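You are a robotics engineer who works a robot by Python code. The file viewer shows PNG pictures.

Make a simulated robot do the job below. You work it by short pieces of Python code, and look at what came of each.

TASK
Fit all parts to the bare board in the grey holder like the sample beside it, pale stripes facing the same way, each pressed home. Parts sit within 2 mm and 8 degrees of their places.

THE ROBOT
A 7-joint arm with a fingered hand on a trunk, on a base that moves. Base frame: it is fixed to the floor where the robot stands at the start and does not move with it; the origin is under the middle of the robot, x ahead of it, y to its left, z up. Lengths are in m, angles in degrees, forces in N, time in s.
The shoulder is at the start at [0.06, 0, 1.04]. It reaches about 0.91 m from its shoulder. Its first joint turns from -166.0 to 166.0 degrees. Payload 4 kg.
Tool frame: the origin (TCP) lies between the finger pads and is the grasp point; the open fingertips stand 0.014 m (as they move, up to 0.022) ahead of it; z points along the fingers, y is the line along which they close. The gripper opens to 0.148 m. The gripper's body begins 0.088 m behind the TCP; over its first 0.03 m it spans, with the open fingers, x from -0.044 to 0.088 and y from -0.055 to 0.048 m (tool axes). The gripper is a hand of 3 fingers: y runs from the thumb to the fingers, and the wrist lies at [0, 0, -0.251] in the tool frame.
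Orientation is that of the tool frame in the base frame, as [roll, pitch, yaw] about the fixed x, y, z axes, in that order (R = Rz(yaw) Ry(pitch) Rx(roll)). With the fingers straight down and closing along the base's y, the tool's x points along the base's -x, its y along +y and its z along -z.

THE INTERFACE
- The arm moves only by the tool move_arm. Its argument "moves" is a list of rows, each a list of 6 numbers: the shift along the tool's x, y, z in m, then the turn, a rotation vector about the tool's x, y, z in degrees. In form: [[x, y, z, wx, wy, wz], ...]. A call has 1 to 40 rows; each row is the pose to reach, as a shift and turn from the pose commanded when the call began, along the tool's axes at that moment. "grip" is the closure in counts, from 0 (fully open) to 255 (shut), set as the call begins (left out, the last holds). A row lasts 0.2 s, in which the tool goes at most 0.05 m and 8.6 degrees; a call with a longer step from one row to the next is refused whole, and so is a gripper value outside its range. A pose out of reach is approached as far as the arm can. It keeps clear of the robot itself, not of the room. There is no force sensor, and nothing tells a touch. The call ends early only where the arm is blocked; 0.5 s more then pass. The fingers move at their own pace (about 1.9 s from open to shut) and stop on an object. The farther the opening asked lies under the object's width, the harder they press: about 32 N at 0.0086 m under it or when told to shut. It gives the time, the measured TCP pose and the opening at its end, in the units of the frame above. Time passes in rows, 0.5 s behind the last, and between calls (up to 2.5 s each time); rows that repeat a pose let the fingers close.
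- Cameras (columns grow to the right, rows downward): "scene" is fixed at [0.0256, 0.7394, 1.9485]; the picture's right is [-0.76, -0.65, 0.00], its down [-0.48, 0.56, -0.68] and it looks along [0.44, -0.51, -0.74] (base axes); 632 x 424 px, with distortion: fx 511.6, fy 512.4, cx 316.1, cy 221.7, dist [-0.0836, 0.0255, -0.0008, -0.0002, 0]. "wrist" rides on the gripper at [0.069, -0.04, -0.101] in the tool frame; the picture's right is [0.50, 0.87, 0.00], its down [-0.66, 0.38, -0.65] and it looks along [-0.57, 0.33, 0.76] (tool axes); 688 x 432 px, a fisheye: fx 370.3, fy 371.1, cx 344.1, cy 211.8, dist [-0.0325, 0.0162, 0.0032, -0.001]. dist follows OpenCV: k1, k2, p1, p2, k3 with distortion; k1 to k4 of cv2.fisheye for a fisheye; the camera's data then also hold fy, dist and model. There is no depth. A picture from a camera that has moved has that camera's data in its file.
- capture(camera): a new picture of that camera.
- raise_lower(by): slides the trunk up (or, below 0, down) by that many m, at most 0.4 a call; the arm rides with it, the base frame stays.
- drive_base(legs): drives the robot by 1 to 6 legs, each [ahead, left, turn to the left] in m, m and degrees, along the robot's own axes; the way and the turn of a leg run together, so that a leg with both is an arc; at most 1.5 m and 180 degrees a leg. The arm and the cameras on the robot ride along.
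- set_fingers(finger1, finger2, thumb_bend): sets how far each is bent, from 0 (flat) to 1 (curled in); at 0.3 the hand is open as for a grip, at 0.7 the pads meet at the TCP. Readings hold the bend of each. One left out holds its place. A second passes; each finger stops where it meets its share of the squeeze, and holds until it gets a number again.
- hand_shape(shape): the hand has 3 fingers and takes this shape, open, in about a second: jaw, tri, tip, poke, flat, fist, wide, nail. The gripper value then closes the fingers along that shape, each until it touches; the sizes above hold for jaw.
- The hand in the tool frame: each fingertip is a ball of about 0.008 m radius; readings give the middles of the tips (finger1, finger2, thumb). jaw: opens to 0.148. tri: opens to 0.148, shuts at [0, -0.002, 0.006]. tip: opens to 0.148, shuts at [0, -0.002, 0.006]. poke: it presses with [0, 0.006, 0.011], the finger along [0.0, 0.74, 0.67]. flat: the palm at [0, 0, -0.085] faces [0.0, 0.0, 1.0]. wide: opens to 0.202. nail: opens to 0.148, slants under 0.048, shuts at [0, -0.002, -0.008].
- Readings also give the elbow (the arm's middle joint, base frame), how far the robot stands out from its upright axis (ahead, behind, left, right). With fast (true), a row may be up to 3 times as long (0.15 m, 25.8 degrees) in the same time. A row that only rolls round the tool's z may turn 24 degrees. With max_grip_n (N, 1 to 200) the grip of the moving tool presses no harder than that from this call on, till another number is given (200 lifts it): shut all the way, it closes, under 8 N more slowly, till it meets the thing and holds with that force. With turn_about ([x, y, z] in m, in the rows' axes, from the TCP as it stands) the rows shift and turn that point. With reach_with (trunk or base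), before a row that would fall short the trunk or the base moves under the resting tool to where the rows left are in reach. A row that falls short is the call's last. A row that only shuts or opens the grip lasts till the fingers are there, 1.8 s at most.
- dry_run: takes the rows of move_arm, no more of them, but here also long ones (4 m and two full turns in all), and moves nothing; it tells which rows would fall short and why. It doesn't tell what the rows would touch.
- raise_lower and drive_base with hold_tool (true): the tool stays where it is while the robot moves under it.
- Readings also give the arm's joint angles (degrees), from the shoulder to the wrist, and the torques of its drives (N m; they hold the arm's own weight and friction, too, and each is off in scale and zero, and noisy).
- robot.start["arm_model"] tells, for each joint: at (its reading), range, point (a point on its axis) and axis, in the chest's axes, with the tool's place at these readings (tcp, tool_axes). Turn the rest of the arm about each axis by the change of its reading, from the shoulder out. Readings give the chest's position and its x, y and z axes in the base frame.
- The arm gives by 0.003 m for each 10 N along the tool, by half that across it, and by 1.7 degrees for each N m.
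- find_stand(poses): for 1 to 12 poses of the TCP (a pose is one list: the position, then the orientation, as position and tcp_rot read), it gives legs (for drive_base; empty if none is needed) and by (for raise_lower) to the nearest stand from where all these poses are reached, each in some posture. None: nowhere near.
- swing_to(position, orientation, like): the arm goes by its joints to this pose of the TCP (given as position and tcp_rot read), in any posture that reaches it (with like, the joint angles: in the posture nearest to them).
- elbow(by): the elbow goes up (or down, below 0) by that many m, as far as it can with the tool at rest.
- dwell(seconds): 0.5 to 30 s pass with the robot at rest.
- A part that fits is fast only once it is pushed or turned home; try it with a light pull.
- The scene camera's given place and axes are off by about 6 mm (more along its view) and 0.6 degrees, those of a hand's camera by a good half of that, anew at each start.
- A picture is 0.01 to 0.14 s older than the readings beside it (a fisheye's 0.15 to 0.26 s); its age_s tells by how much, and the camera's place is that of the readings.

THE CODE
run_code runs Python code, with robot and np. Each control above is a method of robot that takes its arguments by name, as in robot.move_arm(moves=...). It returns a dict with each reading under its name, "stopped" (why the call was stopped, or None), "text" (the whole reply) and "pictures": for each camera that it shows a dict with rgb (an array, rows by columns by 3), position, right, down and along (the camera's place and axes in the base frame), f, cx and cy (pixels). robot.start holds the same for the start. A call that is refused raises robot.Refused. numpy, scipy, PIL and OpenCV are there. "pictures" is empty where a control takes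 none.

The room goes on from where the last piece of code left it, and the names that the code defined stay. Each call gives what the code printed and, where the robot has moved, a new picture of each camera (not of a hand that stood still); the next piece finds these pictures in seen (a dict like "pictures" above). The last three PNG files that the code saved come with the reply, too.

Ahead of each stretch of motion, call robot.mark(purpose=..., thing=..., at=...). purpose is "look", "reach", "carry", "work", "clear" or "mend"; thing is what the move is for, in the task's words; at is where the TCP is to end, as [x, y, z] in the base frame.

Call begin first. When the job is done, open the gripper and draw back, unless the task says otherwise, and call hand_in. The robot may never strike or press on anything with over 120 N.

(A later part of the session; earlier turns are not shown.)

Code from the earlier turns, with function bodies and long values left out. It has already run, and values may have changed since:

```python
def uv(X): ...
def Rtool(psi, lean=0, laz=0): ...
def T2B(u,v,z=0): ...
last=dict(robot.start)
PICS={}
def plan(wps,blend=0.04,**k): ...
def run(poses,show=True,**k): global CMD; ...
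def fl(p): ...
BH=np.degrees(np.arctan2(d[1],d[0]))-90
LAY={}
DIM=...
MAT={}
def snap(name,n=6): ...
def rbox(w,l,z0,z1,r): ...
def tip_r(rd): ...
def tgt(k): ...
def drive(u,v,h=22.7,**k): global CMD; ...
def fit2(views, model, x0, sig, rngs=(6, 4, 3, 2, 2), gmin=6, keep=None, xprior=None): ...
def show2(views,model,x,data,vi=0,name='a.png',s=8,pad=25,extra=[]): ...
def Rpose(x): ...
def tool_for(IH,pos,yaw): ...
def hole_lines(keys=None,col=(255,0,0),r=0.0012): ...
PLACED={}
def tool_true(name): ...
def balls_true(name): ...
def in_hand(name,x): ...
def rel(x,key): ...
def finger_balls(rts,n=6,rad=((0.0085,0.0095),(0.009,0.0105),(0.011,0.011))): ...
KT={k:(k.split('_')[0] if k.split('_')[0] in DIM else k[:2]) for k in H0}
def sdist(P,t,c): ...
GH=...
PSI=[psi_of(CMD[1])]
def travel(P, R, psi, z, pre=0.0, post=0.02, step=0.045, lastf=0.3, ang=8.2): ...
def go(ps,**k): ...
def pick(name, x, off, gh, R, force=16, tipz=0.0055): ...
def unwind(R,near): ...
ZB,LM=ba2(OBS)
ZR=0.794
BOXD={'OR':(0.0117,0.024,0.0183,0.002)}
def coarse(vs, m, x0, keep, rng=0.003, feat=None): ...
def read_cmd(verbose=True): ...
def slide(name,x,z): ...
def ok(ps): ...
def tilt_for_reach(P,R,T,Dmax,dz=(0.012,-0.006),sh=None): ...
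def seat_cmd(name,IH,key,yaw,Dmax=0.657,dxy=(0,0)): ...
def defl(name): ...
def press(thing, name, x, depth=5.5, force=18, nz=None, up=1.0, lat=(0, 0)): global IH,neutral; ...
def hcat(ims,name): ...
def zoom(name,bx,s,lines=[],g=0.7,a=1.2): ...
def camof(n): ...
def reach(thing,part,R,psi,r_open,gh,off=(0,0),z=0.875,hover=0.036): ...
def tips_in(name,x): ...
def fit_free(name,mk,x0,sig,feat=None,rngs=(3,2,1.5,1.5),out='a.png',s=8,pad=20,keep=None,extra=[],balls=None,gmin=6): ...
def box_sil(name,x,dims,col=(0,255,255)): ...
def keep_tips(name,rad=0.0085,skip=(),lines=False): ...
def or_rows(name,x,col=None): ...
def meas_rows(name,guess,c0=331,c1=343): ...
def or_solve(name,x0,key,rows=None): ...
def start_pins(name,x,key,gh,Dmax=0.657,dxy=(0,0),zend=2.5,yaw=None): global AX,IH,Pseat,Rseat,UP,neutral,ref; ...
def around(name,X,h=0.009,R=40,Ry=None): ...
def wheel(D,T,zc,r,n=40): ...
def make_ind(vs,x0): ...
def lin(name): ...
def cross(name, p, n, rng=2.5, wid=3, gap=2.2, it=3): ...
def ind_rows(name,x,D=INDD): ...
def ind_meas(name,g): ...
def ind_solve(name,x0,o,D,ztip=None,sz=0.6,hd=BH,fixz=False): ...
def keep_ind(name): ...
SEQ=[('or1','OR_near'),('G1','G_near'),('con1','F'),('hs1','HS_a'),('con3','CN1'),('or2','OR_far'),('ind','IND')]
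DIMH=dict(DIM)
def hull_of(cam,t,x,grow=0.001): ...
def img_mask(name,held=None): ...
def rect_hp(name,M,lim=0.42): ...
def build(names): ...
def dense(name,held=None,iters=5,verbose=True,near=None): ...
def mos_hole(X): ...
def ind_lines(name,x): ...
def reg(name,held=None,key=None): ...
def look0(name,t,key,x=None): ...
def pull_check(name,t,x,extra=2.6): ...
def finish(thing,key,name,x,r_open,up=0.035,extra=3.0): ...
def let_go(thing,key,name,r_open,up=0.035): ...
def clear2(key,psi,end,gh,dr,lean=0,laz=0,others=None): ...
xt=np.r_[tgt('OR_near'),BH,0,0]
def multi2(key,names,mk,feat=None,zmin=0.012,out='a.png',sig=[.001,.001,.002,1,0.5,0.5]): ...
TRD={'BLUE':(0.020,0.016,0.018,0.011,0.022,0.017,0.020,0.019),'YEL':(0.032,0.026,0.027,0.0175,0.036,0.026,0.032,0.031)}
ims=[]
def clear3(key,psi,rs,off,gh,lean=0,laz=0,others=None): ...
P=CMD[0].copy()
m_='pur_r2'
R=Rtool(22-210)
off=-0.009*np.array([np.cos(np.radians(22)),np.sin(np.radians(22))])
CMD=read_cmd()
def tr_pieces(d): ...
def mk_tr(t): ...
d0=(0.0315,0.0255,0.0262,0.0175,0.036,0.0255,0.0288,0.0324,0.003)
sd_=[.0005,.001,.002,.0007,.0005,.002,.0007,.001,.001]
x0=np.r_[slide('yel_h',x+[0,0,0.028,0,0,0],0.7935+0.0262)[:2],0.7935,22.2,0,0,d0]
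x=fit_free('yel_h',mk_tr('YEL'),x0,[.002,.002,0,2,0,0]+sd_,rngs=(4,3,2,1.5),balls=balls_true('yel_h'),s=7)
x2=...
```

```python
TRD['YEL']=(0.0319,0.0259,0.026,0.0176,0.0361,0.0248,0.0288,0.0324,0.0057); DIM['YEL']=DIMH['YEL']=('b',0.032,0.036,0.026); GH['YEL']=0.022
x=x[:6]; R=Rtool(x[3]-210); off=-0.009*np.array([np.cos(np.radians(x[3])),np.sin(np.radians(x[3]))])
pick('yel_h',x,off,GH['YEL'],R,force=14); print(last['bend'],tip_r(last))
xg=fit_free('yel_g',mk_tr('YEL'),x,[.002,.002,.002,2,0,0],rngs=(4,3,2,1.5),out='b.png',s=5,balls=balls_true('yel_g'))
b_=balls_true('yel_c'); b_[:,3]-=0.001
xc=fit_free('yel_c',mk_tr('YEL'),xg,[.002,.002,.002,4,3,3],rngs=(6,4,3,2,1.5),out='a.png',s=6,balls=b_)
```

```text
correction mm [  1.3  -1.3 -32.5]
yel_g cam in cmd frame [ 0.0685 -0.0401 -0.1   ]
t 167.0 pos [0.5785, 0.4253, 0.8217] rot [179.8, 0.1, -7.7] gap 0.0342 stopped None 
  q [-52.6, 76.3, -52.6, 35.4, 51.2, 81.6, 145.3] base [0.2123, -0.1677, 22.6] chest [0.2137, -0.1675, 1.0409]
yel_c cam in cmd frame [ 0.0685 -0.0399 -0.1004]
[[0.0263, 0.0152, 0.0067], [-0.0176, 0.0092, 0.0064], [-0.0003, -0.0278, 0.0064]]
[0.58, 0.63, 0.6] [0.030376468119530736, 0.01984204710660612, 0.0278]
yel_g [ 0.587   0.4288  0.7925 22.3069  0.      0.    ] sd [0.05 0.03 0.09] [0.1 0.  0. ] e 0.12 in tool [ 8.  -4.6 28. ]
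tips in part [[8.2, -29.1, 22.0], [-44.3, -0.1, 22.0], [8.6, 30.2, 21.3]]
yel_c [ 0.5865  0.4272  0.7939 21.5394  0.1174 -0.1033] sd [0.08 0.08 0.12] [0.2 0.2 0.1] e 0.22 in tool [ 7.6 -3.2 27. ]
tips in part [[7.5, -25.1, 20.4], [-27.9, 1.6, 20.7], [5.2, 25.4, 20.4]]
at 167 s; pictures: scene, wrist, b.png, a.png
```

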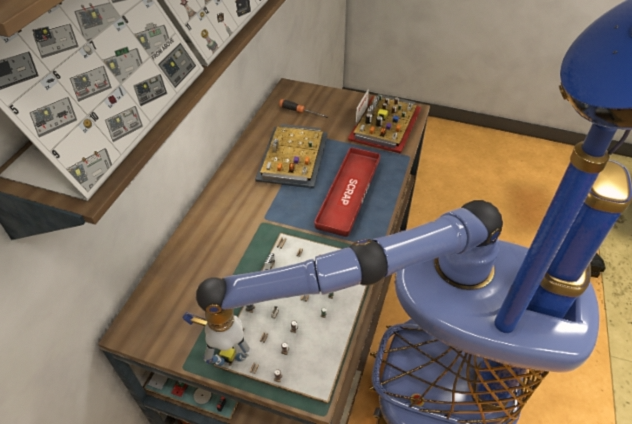

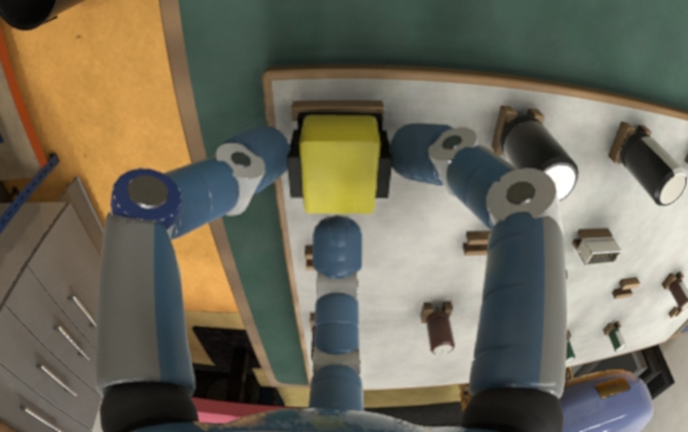

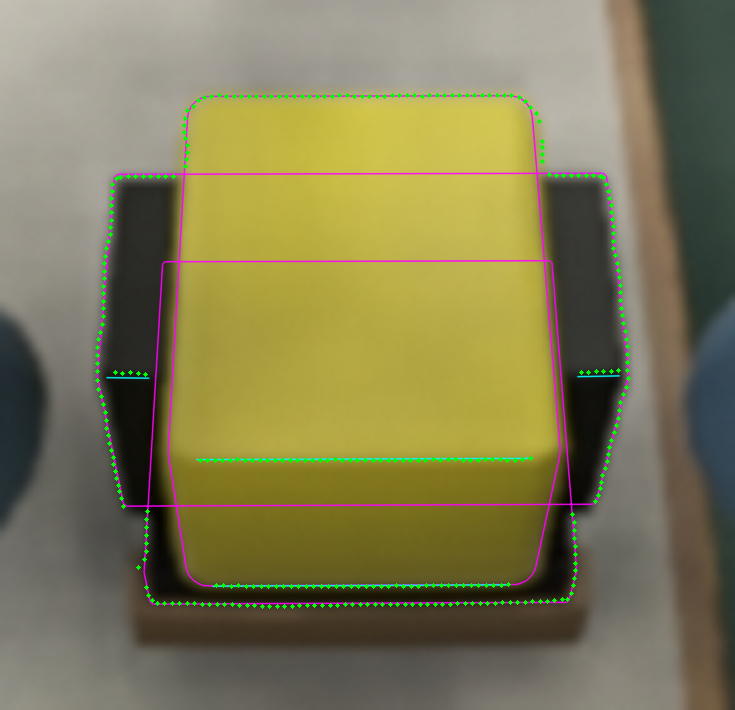

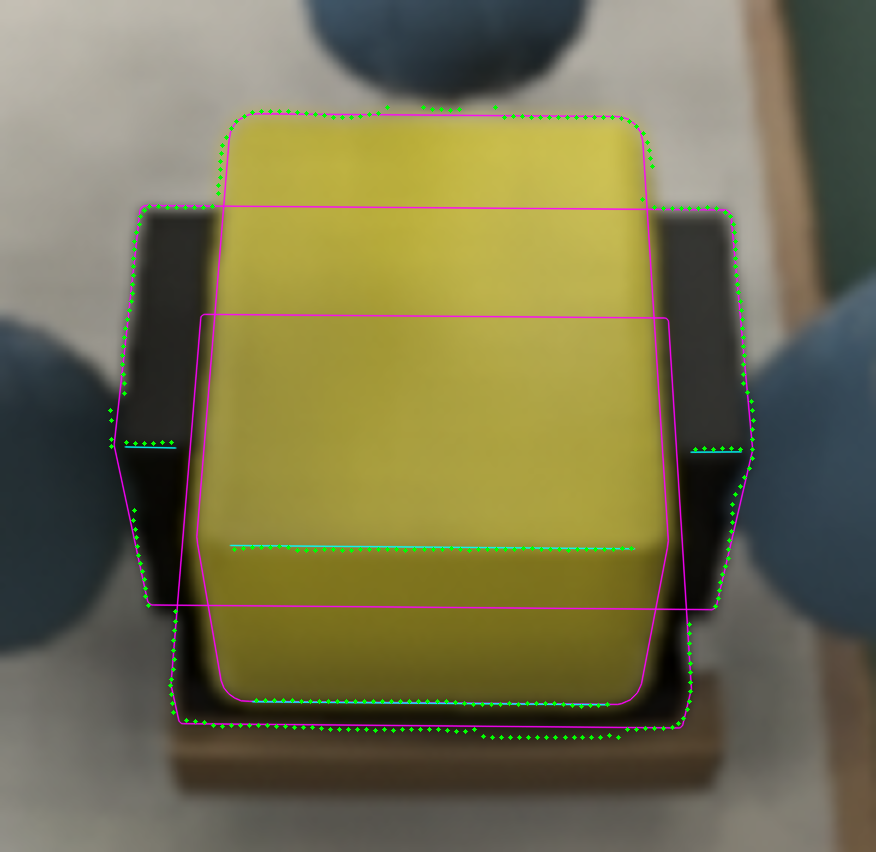

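```python
snap('yel_c2'); rd=PICS['yel_c2']['read']; print(rd['fingertips'],rd['bend'],rd.get('time'))
b_=balls_true('yel_c2'); b_[:,3]-=0.001
xc=fit_free('yel_c2',mk_tr('YEL'),xc,[.002,.002,.002,4,3,3],rngs=(6,4,3,2,1.5),out='a.png',s=6,balls=b_)
```

```text
yel_c2 cam in cmd frame [ 0.0685 -0.0399 -0.1004]
[[0.0263, 0.0152, 0.0067], [-0.0176, 0.0092, 0.0064], [-0.0003, -0.0278, 0.0064]] [0.58, 0.63, 0.6] None
yel_c2 [ 0.5865  0.4272  0.7939 21.5674  0.0933 -0.1283] sd [0.08 0.08 0.12] [0.2 0.2 0.1] e 0.21 in tool [ 7.5 -3.2 27. ]
tips in part [[7.5, -25.1, 20.4], [-27.9, 1.6, 20.7], [5.3, 25.4, 20.5]]
at 167 s; pictures: a.png
```

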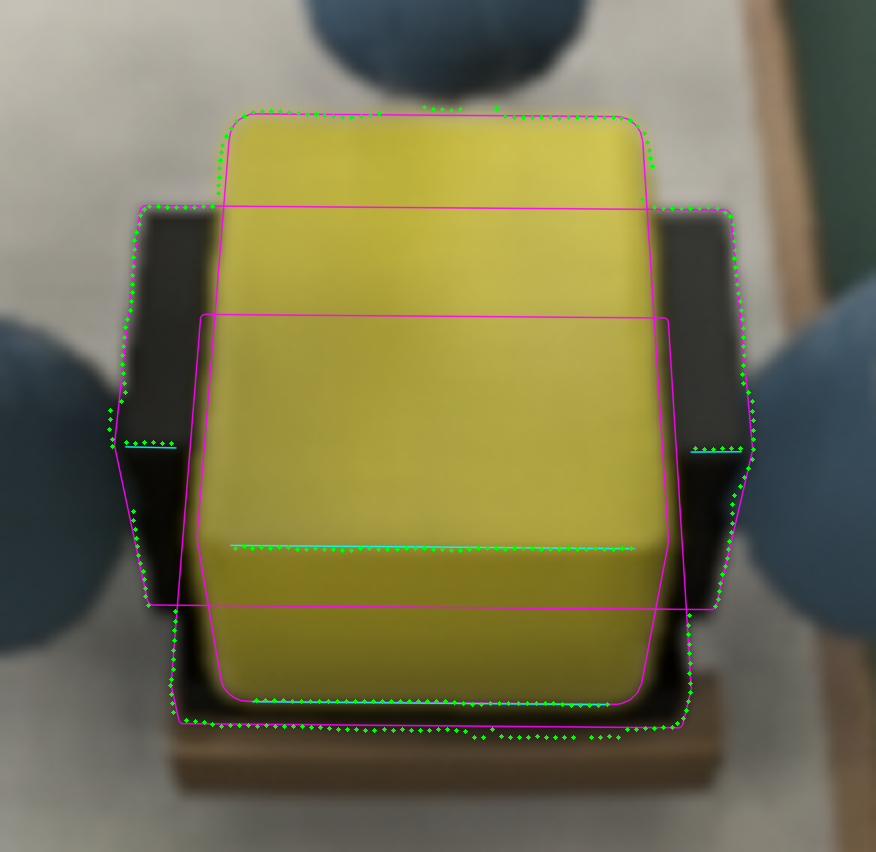

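```python
run([tuple(CMD)]*2)
snap('yel_c3'); rd=PICS['yel_c3']['read']; print(rd['fingertips'],rd['bend'],tip_r(last))
b_=balls_true('yel_c3'); b_[:,3]-=0.001
xc=fit_free('yel_c3',mk_tr('YEL'),xc,[.002,.002,.002,4,3,3],rngs=(8,6,4,3,2,1.5),out='a.png',s=6,balls=b_)
```

```text
t 167.9 pos [0.5787, 0.4254, 0.8213] rot [179.7, 0.1, -7.7] gap 0.0319 stopped None 
  q [-52.6, 76.4, -52.6, 35.4, 51.2, 81.6, 145.3] base [0.2123, -0.1677, 22.6] chest [0.2138, -0.1674, 1.0409]
yel_c3 cam in cmd frame [ 0.0687 -0.0401 -0.0999]
[[0.026, 0.014, 0.006], [-0.0098, 0.0057, 0.0054], [-0.0007, -0.0259, 0.0047]] [0.59, 0.69, 0.6] [0.029516660498395405, 0.011337048957087498, 0.0259]
yel_c3 [ 0.5884  0.4282  0.7932 22.1541  0.1769 -0.1632] sd [0.07 0.09 0.1 ] [0.2 0.3 0.1] e 0.12 in tool [ 9.1 -4.3 27.2]
tips in part [[5.7, -24.1, 21.3], [-21.3, 0.9, 21.9], [2.4, 23.8, 22.4]]
at 168 s; pictures: scene, wrist, a.png
```

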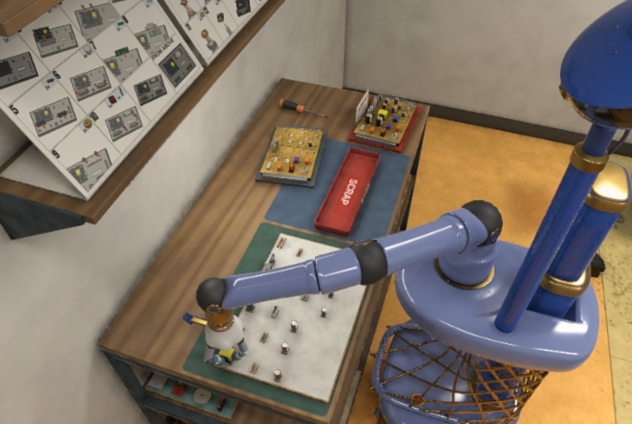

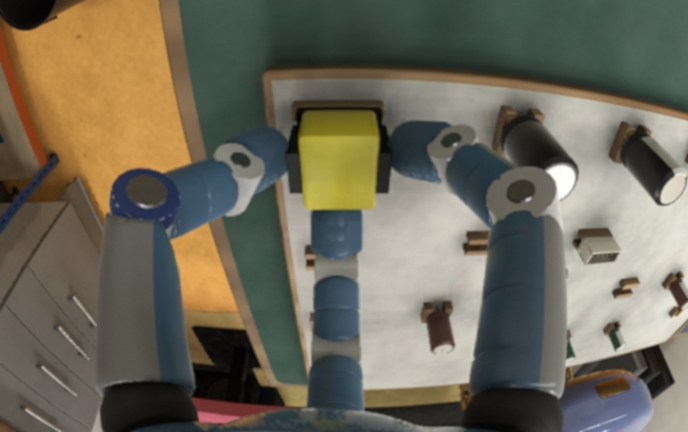

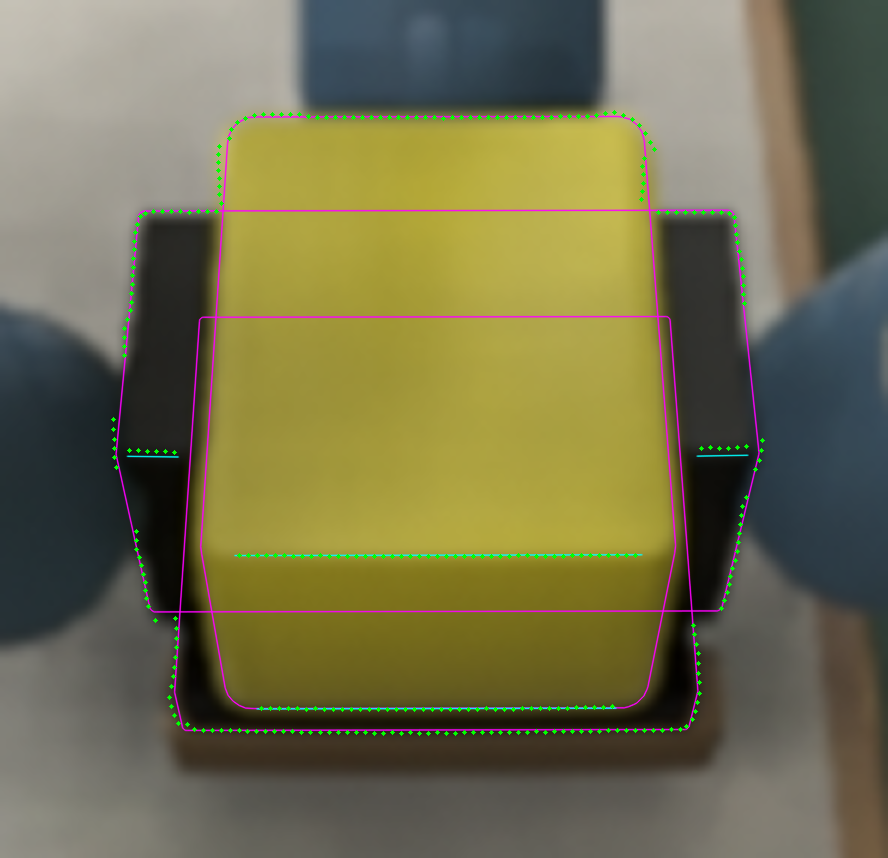

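```python
IH=in_hand('yel_c3',xc)
def carry_drive(thing,key,IH,near,v,z=0.885,hover=0.0105,Dmax=0.657,yaw=None):
    global CMD
    yaw=BH if yaw is None else yaw
    T=tgt(key); d=T2B(0.133,v)-T2B(*uv(np.array(last['chest position']))[0][:2]); d=np.r_[d[:2],0]
    P,R=tool_for(IH,T,yaw); robot.mark(purpose='carry',thing=thing,at=fl(P))
    P,R,ax,a=tilt_for_reach(P-d,R,T-d,Dmax,dz=(z-P[2],0)); psi=unwind(R,near); print('tilt',a,'lean %.1f'%np.degrees(np.arccos(-R[2,2])))
    ps=travel(P+ax*(z-P[2])/ax[2],R,psi,z,pre=0.02,post=0,lastf=0.35); ok(ps); go(ps,show=False)
    drive(0.133,v); CMD=read_cmd(); PSI[0]=unwind(CMD[1],PSI[0])
    P,R=tool_for(IH,T,yaw); P,R,ax,a=tilt_for_reach(P,R,T,Dmax,dz=(0.02,0)); print('tilt',a)
    ps=plan([(P+ax*(hover+0.6*(z-P[2]-hover)),CMD[1]),(P+ax*hover,R)],blend=0.008,step=0.018,ang=4,first=0.6,lastf=0.3); ok(ps); return run(ps)
carry_drive('yellow transformer','YEL',IH,-180,-0.428,z=0.887,hover=0.0115)
x0=look0('yel_p','YEL','YEL')
def fit_tr(name,t,x0,key,rngs=(4,3,2,1.5),out='a.png',s=6,sig=[.002,.002,.002,4,3,3],extra=[]):
    b_=balls_true(name); b_[:,3]-=0.001; x=fit_free(name,mk_tr(t),x0,sig,rngs=rngs,out=out,s=s,balls=b_,extra=hole_lines([key])+extra); print(rel(x,key)); return x
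xa=fit_tr('yel_p','YEL',x0,'YEL')
```

```text
tilt 1.0 lean 0.9
t 174.0 pos [0.9915, -0.2422, 0.8886] rot [179.6, -0.9, 1.6] gap 0.0312 stopped None 
  q [3.3, 71.8, -53.0, 31.2, 49.1, 87.3, 83.4] base [0.2855, -0.3424, 22.5] chest [0.2879, -0.3425, 1.0386]
base uv [ 0.1334 -0.4271  1.0386] 22.662175344371505 [0.793, 0.291, 0.335, 0.32]
cmd [ 0.9902 -0.2435  0.8877] res 0.0004 vs CMD mm [-0.28 -2.02  0.74] [-0.02 -0.12  0.03]
tilt 0.2
t 175.3 pos [0.9911, -0.2405, 0.8459] rot [179.7, -0.3, 1.5] gap 0.0307 stopped None 
  q [3.7, 75.3, -51.6, 30.8, 49.3, 84.7, 83.7] base [0.2853, -0.3421, 22.5] chest [0.2878, -0.3422, 1.0386]
yel_p cam in cmd frame [ 0.0683 -0.0393 -0.0996]
yel_p dense n 55524 corr 0.89 del [-1.43 -0.23 -0.4   2.29  0.22 -1.44] last step 0.01
pred off mm [-0.04  0.72 10.43] yaw 0.0 tilt [-0.  -0.3]  tool-cmd mm [-0.04  0.67 -1.09] [[0.026, 0.014, 0.006], [-0.0097, 0.0054, 0.0053], [0.0, -0.0248, 0.006]]
yel_p [ 1.001  -0.2368  0.8193 30.9757 -1.7515  1.9734] sd [0.07 0.08 0.1 ] [0.2 0.3 0.2] e 0.16 in tool [ 9.4 -4.4 26.3]
tips in part [[4.5, -24.2, 20.5], [-22.3, 0.9, 20.1], [1.0, 22.4, 20.4]]
off mm [ 0.21  0.67 11.3 ] yaw -0.3 tilt [-0.5  2.6]
at 175 s; pictures: scene, wrist, a.png
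```

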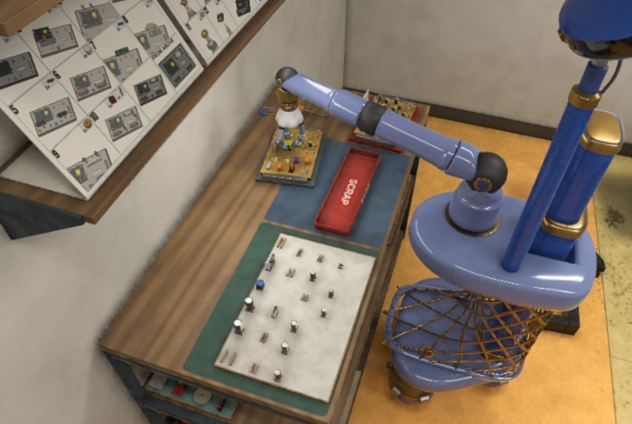

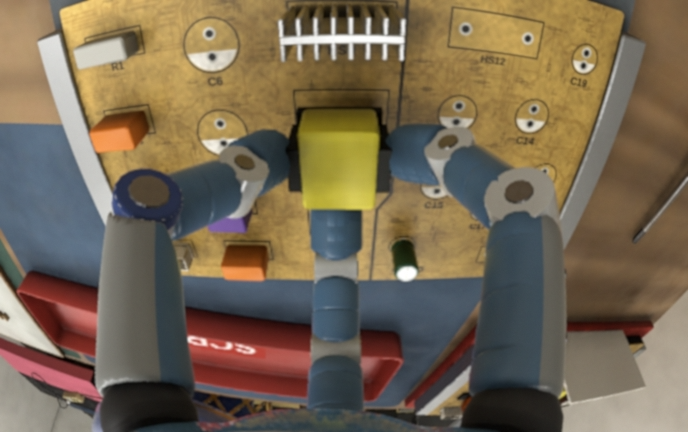

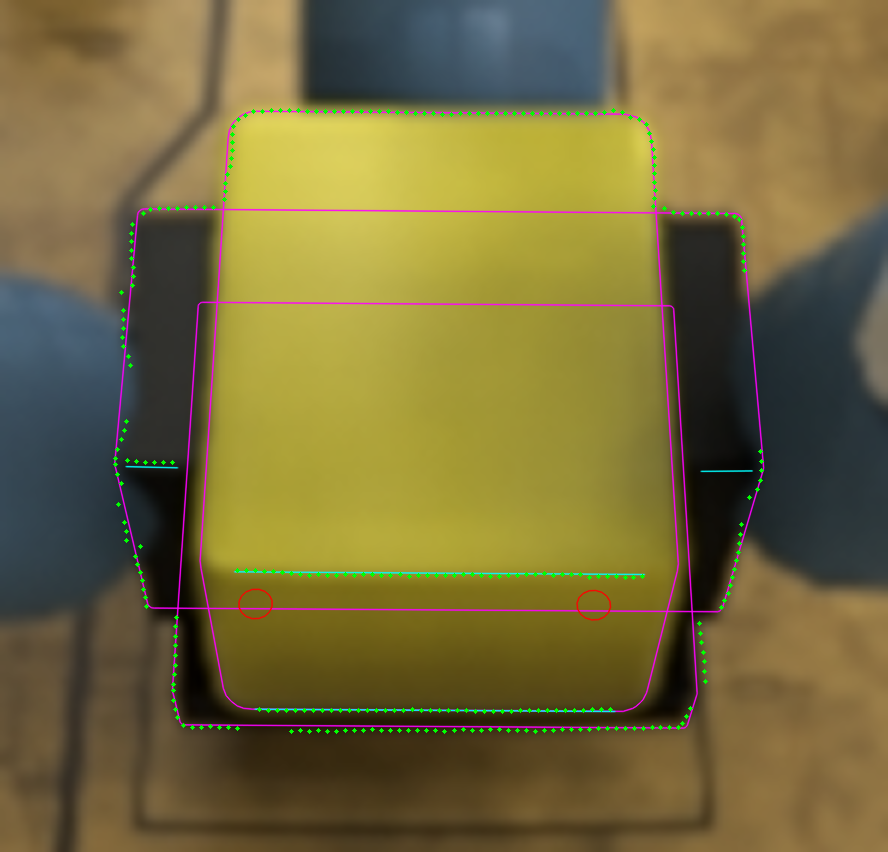

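```python
start_pins('yel_p',xa,'YEL',0.021,zend=2.5)
x0=look0('yel_p2','YEL','YEL'); defl('yel_p2'); xa=fit_tr('yel_p2','YEL',x0,'YEL')
```

```text
part tilt for reach 0.0 hand lean 2.4
t 177.2 pos [0.9908, -0.2433, 0.8375] rot [-178.7, -2.0, 1.7] gap 0.0308 stopped None 
  q [1.3, 72.9, -50.7, 39.8, 50.3, 79.0, 79.2] base [0.2853, -0.3421, 22.5] chest [0.2878, -0.3421, 1.0386]
yel_p2 cam in cmd frame [ 0.0695 -0.0407 -0.0997]
yel_p2 dense n 54811 corr 0.89 del [-0.79 -0.    0.98  0.26  1.12  1.15] last step 0.01
pred off mm [0.46 0.24 1.89] yaw -0.1 tilt [0.  0.1]  tool-cmd mm [ 0.46  0.91 -1.67] [[0.0235, 0.0143, 0.0056], [-0.0099, 0.0054, 0.0052], [0.0, -0.0248, 0.006]]
defl [ 0.51  0.23 -0.58] F [ 0.8 -2.2 -0.5]
yel_p2 TCP over board 27.8 tip centres [22.7 22.1 22.4]
yel_p2 [ 1.0014 -0.2374  0.81   31.5776 -0.9955  0.2705] sd [0.08 0.07 0.1 ] [0.2 0.3 0.2] e 0.17 in tool [ 9.3 -4.  26.2]
tips in part [[2.0, -23.2, 20.4], [-22.5, 1.1, 19.8], [1.1, 22.4, 20.7]]
off mm [ 0.24 -0.07  1.98] yaw 0.3 tilt [-0.7  0.7]
at 177 s; pictures: scene, wrist, a.png
```

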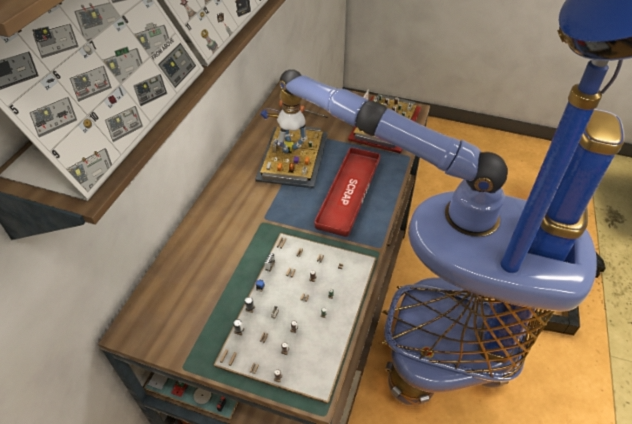

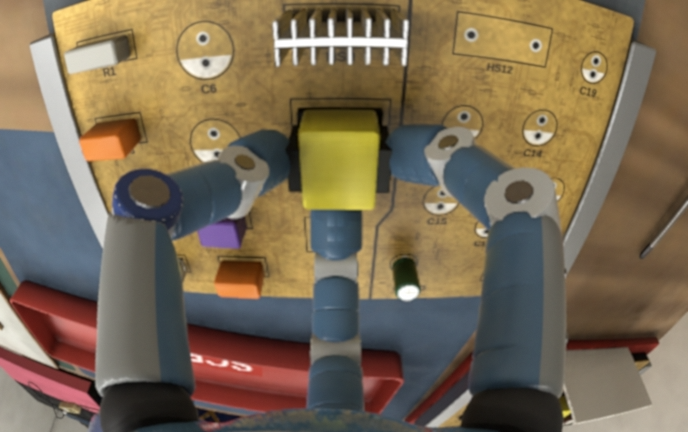

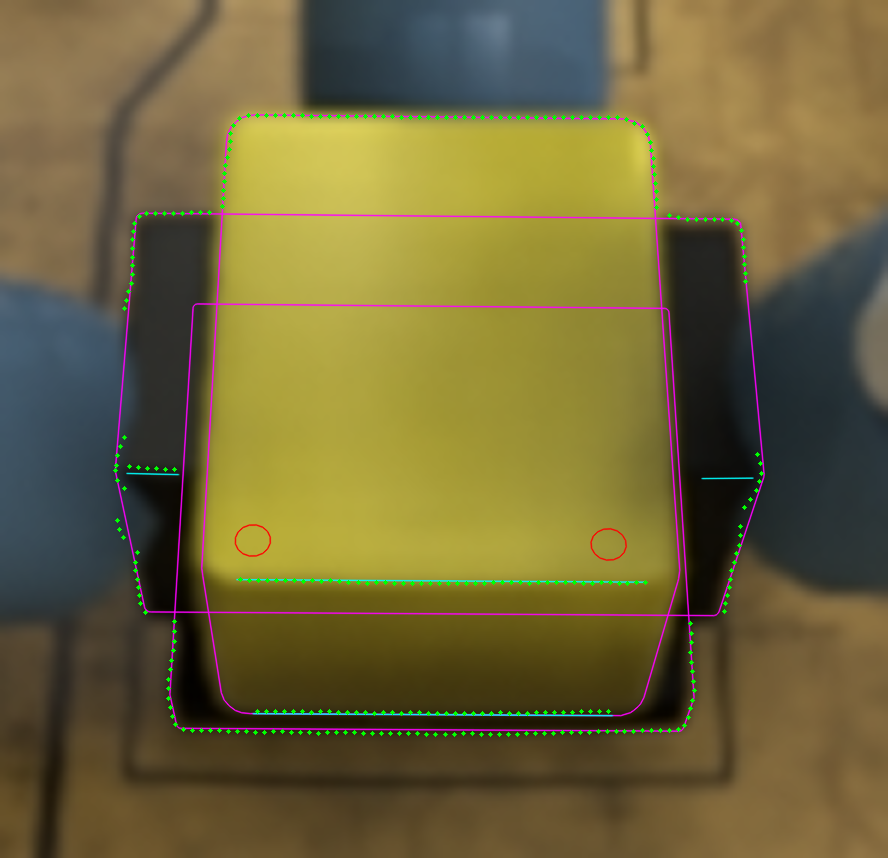

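```python
press('yellow transformer','yel_p2',xa,depth=6.0,force=20,nz=-1.4,lat=(-0.0002,0))
x0=look0('yel_p3','YEL','YEL'); defl('yel_p3'); xs=np.r_[tgt('YEL'),BH,0,0]; xa=fit_tr('yel_p3','YEL',xs,'YEL')
if xa[2]-ZB<0.0007:
    rose,n=pull_check('yel_p3','YEL',xs,4.3); xb=fit_tr(n,'YEL',xs,'YEL',out='b.png')
```

```text
t 178.4 pos [0.9909, -0.2425, 0.8335] rot [-178.4, -2.2, 1.8] gap 0.032 stopped None 
  q [1.2, 73.1, -50.4, 40.3, 50.4, 78.2, 78.8] base [0.2853, -0.3421, 22.5] chest [0.2875, -0.3432, 1.0401]
yel_p3 cam in cmd frame [ 0.0684 -0.0394 -0.1057]
yel_p3 dense n 54546 corr 0.89 del [-1.18 -1.2   1.27  0.07 -0.39 -0.38] last step 0.00
pred off mm [-0.48 -0.35 -1.64] yaw 0.4 tilt [-0.7  0.5]  tool-cmd mm [-0.16  0.58  3.  ] [[0.0235, 0.0141, 0.0051], [-0.0091, 0.0049, 0.0042], [0.0002, -0.0247, 0.0048]]
defl [-0.12 -0.1   4.4 ] F [ 1.7 -3.3 -9.7]
yel_p3 TCP over board 24.1 tip centres [19.6 19.4 20. ]
yel_p3 [ 1.0012 -0.2375  0.8079 31.5186  0.0963 -0.0612] sd [0.07 0.07 0.1 ] [0.2 0.2 0.2] e 0.16 in tool [ 9.7 -4.6 24.8]
tips in part [[1.9, -23.1, 19.7], [-21.9, 1.0, 19.6], [0.8, 22.1, 20.1]]
off mm [ 0.03  0.01 -0.14] yaw 0.2 tilt [ 0.1 -0.1]
yel_p3u cam in cmd frame [ 0.068  -0.0389 -0.0999]
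yel_p3u dense n 55228 corr 0.89 del [-0.96 -1.11 -0.36  1.1   0.26  0.61] last step 0.00
rose 4.37
defl [ 0.09 -0.5   0.07] F [ 1.1 -1.  -1.6]
yel_p3u TCP over board 28.5 tip centres [23.9 22.6 24.3]
yel_p3u [ 1.0017 -0.2377  0.8115 31.6765 -0.2976  0.0623] sd [0.07 0.07 0.1 ] [0.2 0.3 0.2] e 0.13 in tool [ 9.8 -4.7 25.5]
tips in part [[1.5, -23.2, 20.4], [-22.5, 1.0, 19.1], [0.7, 22.0, 20.9]]
off mm [ 0.32 -0.47  3.46] yaw 0.4 tilt [-0.2  0.2]
at 179 s; pictures: scene, wrist, a.png, b.png
```

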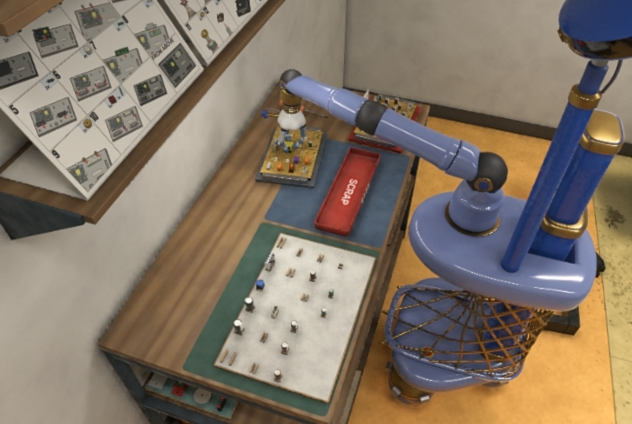

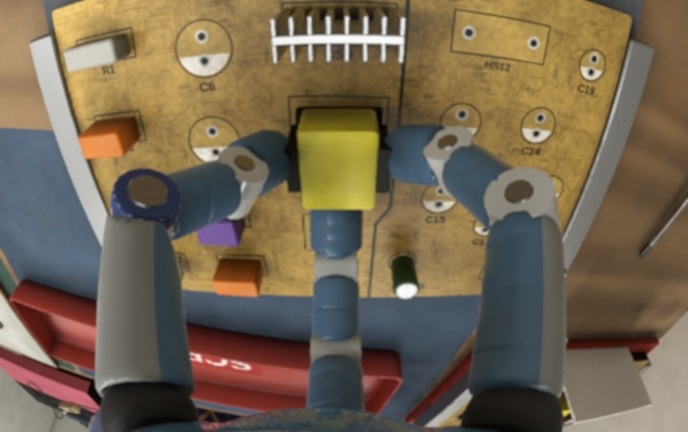

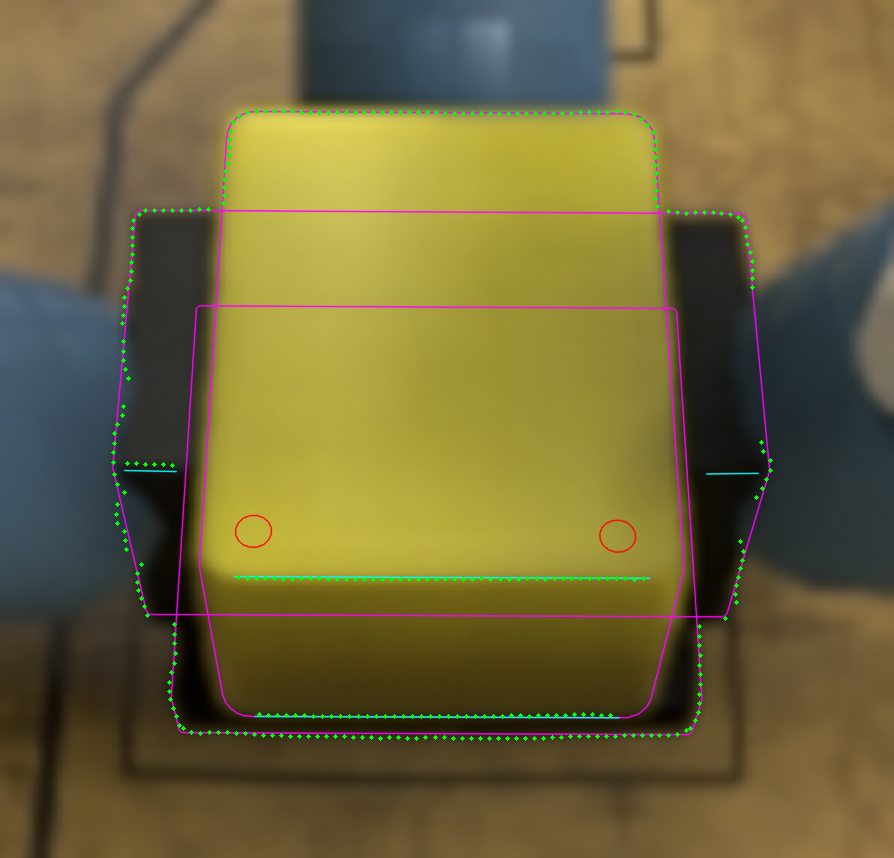

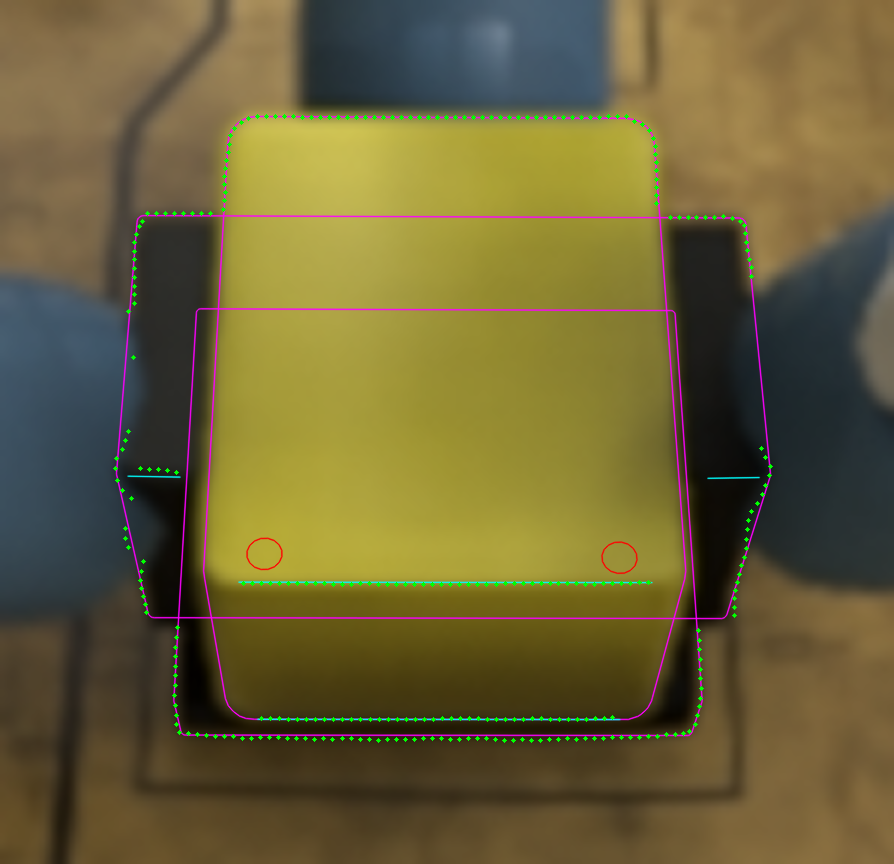

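```python
robot.mark(purpose='mend',thing='yellow transformer',at=fl(tool_true('yel_p3')[0]))
IH=in_hand('yel_p3u',xb); neutral=tool_true('yel_p3u')[0]-CMD[0]
Pseat,Rseat,AX=seat_cmd('yel_p3u',IH,'YEL',BH); UP=np.zeros(3)
ps=[(Pseat+AX*z*1e-3,Rseat) for z in(7,11,12,10,7.5,5.5,4,2.8,2)]; ok(ps); run(ps,grip=255,max_grip_n=28)
x0=look0('yel_p4','YEL','YEL'); defl('yel_p4'); xa=fit_tr('yel_p4','YEL',x0,'YEL')
```

```text
part tilt for reach 0.0 hand lean 2.6
t 181.8 pos [0.9909, -0.243, 0.8352] rot [-178.7, -1.9, 1.1] gap 0.0312 stopped None 
  q [1.2, 72.7, -50.2, 40.5, 49.9, 78.5, 79.5] base [0.2854, -0.3421, 22.5] chest [0.2874, -0.3431, 1.0403]
yel_p4 cam in cmd frame [ 0.0682 -0.039  -0.0997]
yel_p4 dense n 54567 corr 0.89 del [-1.09 -1.79  0.31  1.37  0.56 -0.44] last step 0.01
pred off mm [-0.26 -0.09  1.17] yaw -0.1 tilt [-0.2  0.3]  tool-cmd mm [-0.1   0.18 -2.1 ] [[0.0235, 0.0141, 0.0051], [-0.0077, 0.0047, 0.0051], [0.0002, -0.0247, 0.0048]]
defl [-0.14  0.01 -0.77] F [ 1.3 -1.8 -1.6]
yel_p4 TCP over board 26.2 tip centres [21.6 20.7 22. ]
yel_p4 [ 1.0012 -0.2379  0.8092 31.7682  0.2543  0.0377] sd [0.08 0.08 0.1 ] [0.3 0.3 0.2] e 0.18 in tool [10.  -4.5 25.5]
tips in part [[1.3, -22.9, 20.5], [-20.8, 1.1, 19.5], [1.0, 22.4, 20.7]]
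off mm [-0.18 -0.33  1.22] yaw 0.5 tilt [ 0.2 -0.1]
at 182 s; pictures: scene, wrist, a.png
```

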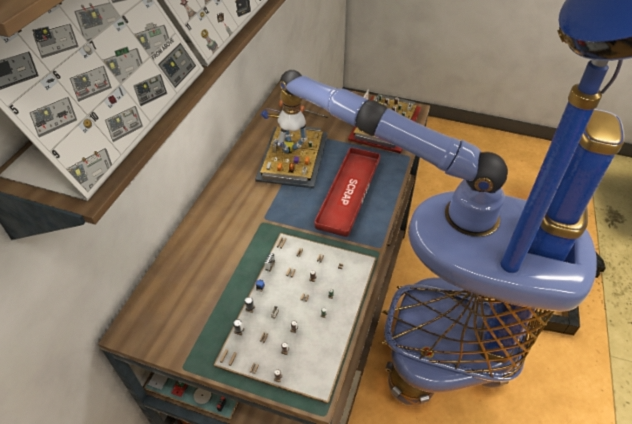

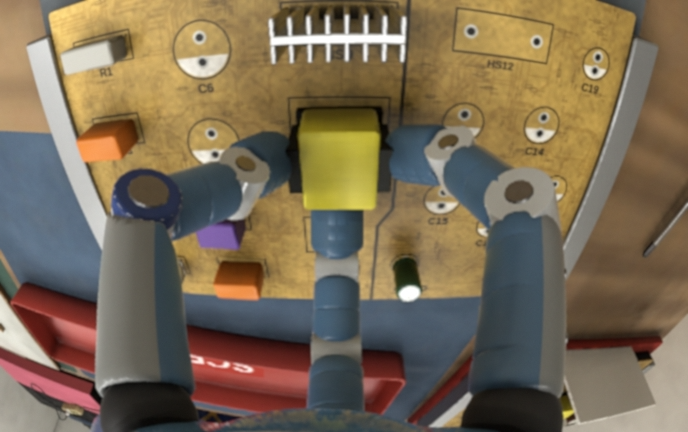

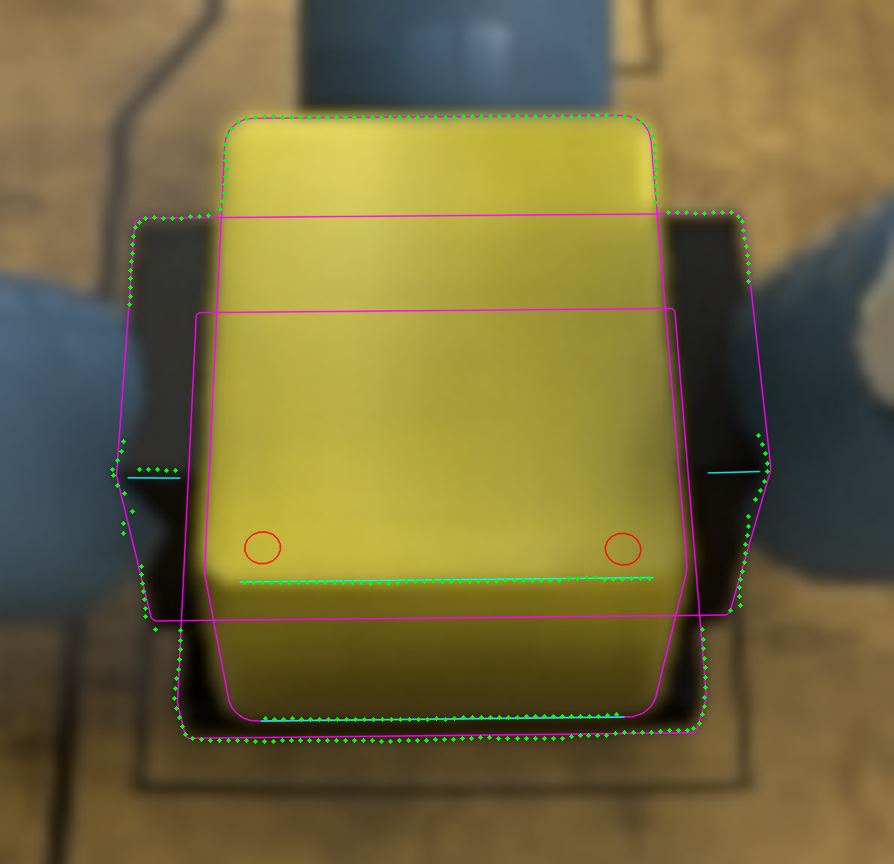

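```python
press('yellow transformer','yel_p4',xa,depth=10.0,force=28,nz=-2.0,lat=(0.0001,0.0002))
x0=look0('yel_p5','YEL','YEL'); defl('yel_p5'); xa=fit_tr('yel_p5','YEL',xs,'YEL',out=None)
neutral[2]=-0.0015
rose,n=pull_check('yel_p5','YEL',xs,4.0); xb=fit_tr(n,'YEL',xs,'YEL',out='b.png')
```

```text
t 183.5 pos [0.9903, -0.2425, 0.8319] rot [-178.5, -2.5, 1.4] gap 0.0321 stopped None 
  q [1.0, 72.8, -49.9, 41.2, 50.0, 77.4, 79.1] base [0.2853, -0.3421, 22.5] chest [0.2854, -0.344, 1.0379]
yel_p5 cam in cmd frame [ 0.069  -0.0407 -0.1086]
yel_p5 dense n 54595 corr 0.89 del [-0.71  0.11  1.38  0.26  1.24 -0.77] last step 0.00
pred off mm [ 0.1   0.12 -1.52] yaw 0.6 tilt [ 0.1 -0.6]  tool-cmd mm [-0.15  0.44  6.48] [[0.0235, 0.0141, 0.0051], [-0.0081, 0.0058, 0.0042], [-0.0003, -0.0235, 0.005]]
defl [-0.2   0.27  8.48] F [  2.7  -4.1 -18.4]
yel_p5 TCP over board 23.4 tip centres [18.9 18.7 19. ]
yel_p5 [ 1.0012 -0.2374  0.8078 31.3176  0.2845 -0.1268] sd [0.08 0.08 0.1 ] [0.2 0.3 0.2] e 0.14 in tool [10.  -4.5 24.2]
tips in part [[1.5, -22.8, 19.2], [-21.8, 0.2, 19.0], [-0.4, 21.7, 19.2]]
off mm [ 0.02  0.05 -0.25] yaw 0.0 tilt [ 0.2 -0.3]
yel_p5u cam in cmd frame [ 0.0697 -0.0392 -0.1005]
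yel_p5u dense n 54792 corr 0.88 del [-1.78 -2.58  3.45 -1.1  -1.48 -1.64] last step 0.01
rose 1.24
defl [ 0.02  0.04 -2.76] F [ 1.4 -3.3 -0.6]
yel_p5u TCP over board 24.6 tip centres [20.  20.  20.2]
yel_p5u [ 1.0009 -0.2375  0.8076 31.1869  0.2846  0.3346] sd [0.08 0.09 0.1 ] [0.2 0.3 0.2] e 0.13 in tool [ 9.8 -4.5 25.5]
tips in part [[1.8, -22.9, 20.6], [-21.6, 0.0, 20.4], [-0.2, 21.6, 20.5]]
off mm [-0.22  0.16 -0.45] yaw -0.1 tilt [0.4 0.1]
at 185 s; pictures: scene, wrist, b.png
```

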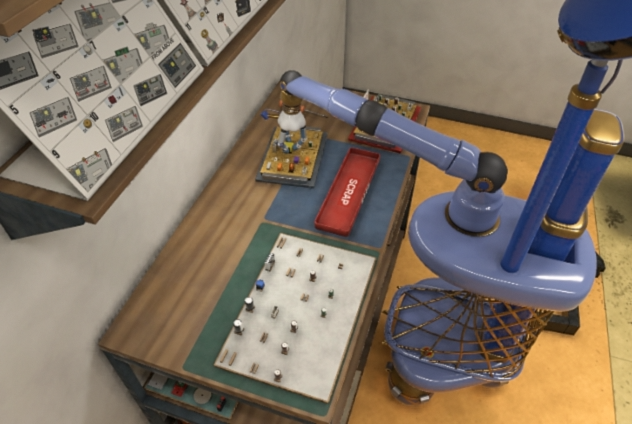

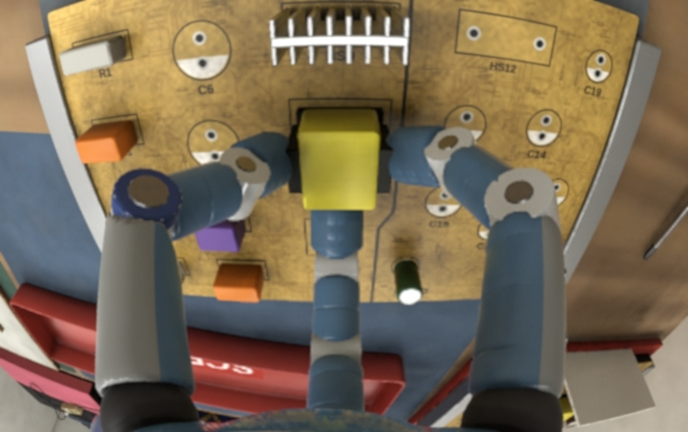

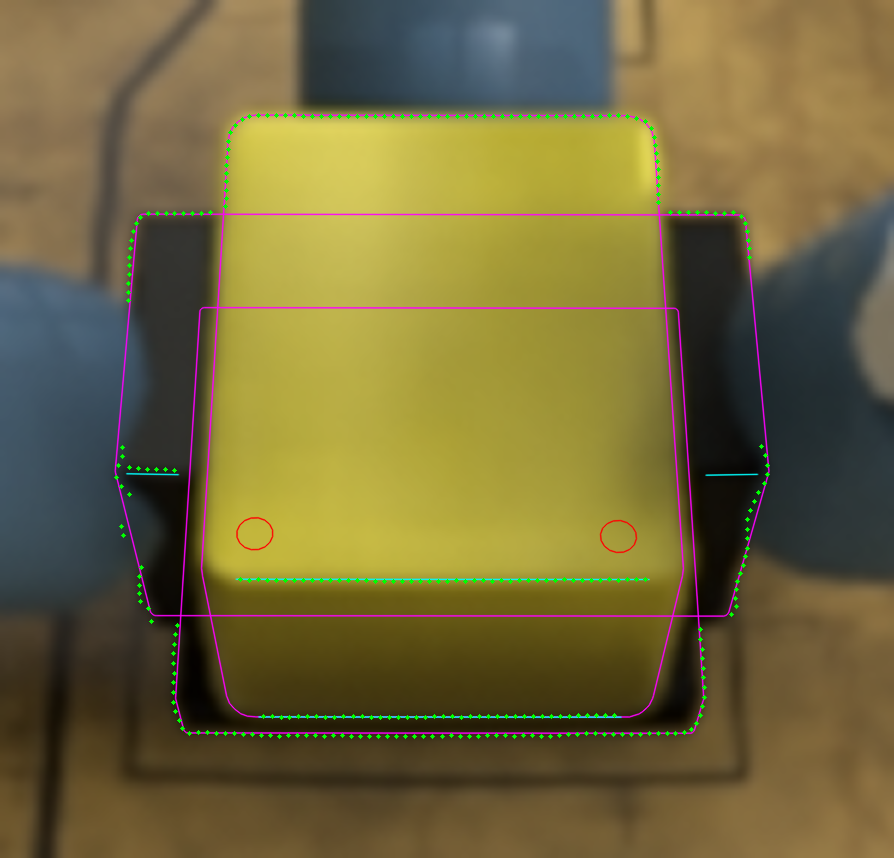

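```python
n=let_go('yellow transformer','YEL','yel',0.033,0.034)
xa=fit_tr(n,'YEL',xs,'YEL',out=None)
hcat([zoom(m_,around(m_,PLACED[k][1],R=38,Ry=30),6,box_sil(m_,PLACED[k][1],BOXD['OR']),g=0.8,a=0) for m_,k in(('yel_p4','OR_near'),('yel_r','OR_near'),('yel_p4','OR_far'),('yel_r','OR_far'))],'a.png')
hcat([zoom(m_,around(m_,PLACED[k][1],R=40,Ry=30),6,box_sil(m_,PLACED[k][1],BOXD[KT[k]]),g=0.8,a=0) for m_,k in(('yel_p4','F'),('yel_r','F'),('yel_r','PUR'))],'b.png')
```

```text
t 186.7 pos [0.9913, -0.2441, 0.8708] rot [-178.5, -2.2, 1.3] gap 0.0513 stopped None 
  q [2.0, 70.2, -50.1, 38.4, 48.3, 81.8, 80.5] base [0.2854, -0.3421, 22.5] chest [0.2876, -0.3438, 1.0396]
yel_r cam in cmd frame [ 0.069  -0.0397 -0.1008]
yel_r dense n 67307 corr 0.92 del [ 0.1  -0.91  1.92  0.65  0.33  1.51] last step 0.01
yel_r [ 1.0018 -0.2373  0.8093 29.6466  0.7488 -0.4866] sd [0.1  0.1  0.18] [0.2 0.3 0.2] e 0.17 in tool [ 8.8 -5.1 60.1]
tips in part [[5.0, -28.0, 54.0], [-44.4, -0.9, 52.7], [3.5, 28.8, 55.1]]
off mm [ 0.56 -0.16  1.31] yaw -1.6 tilt [ 0.4 -0.8]
at 187 s; pictures: scene, wrist, a.png, b.png
```

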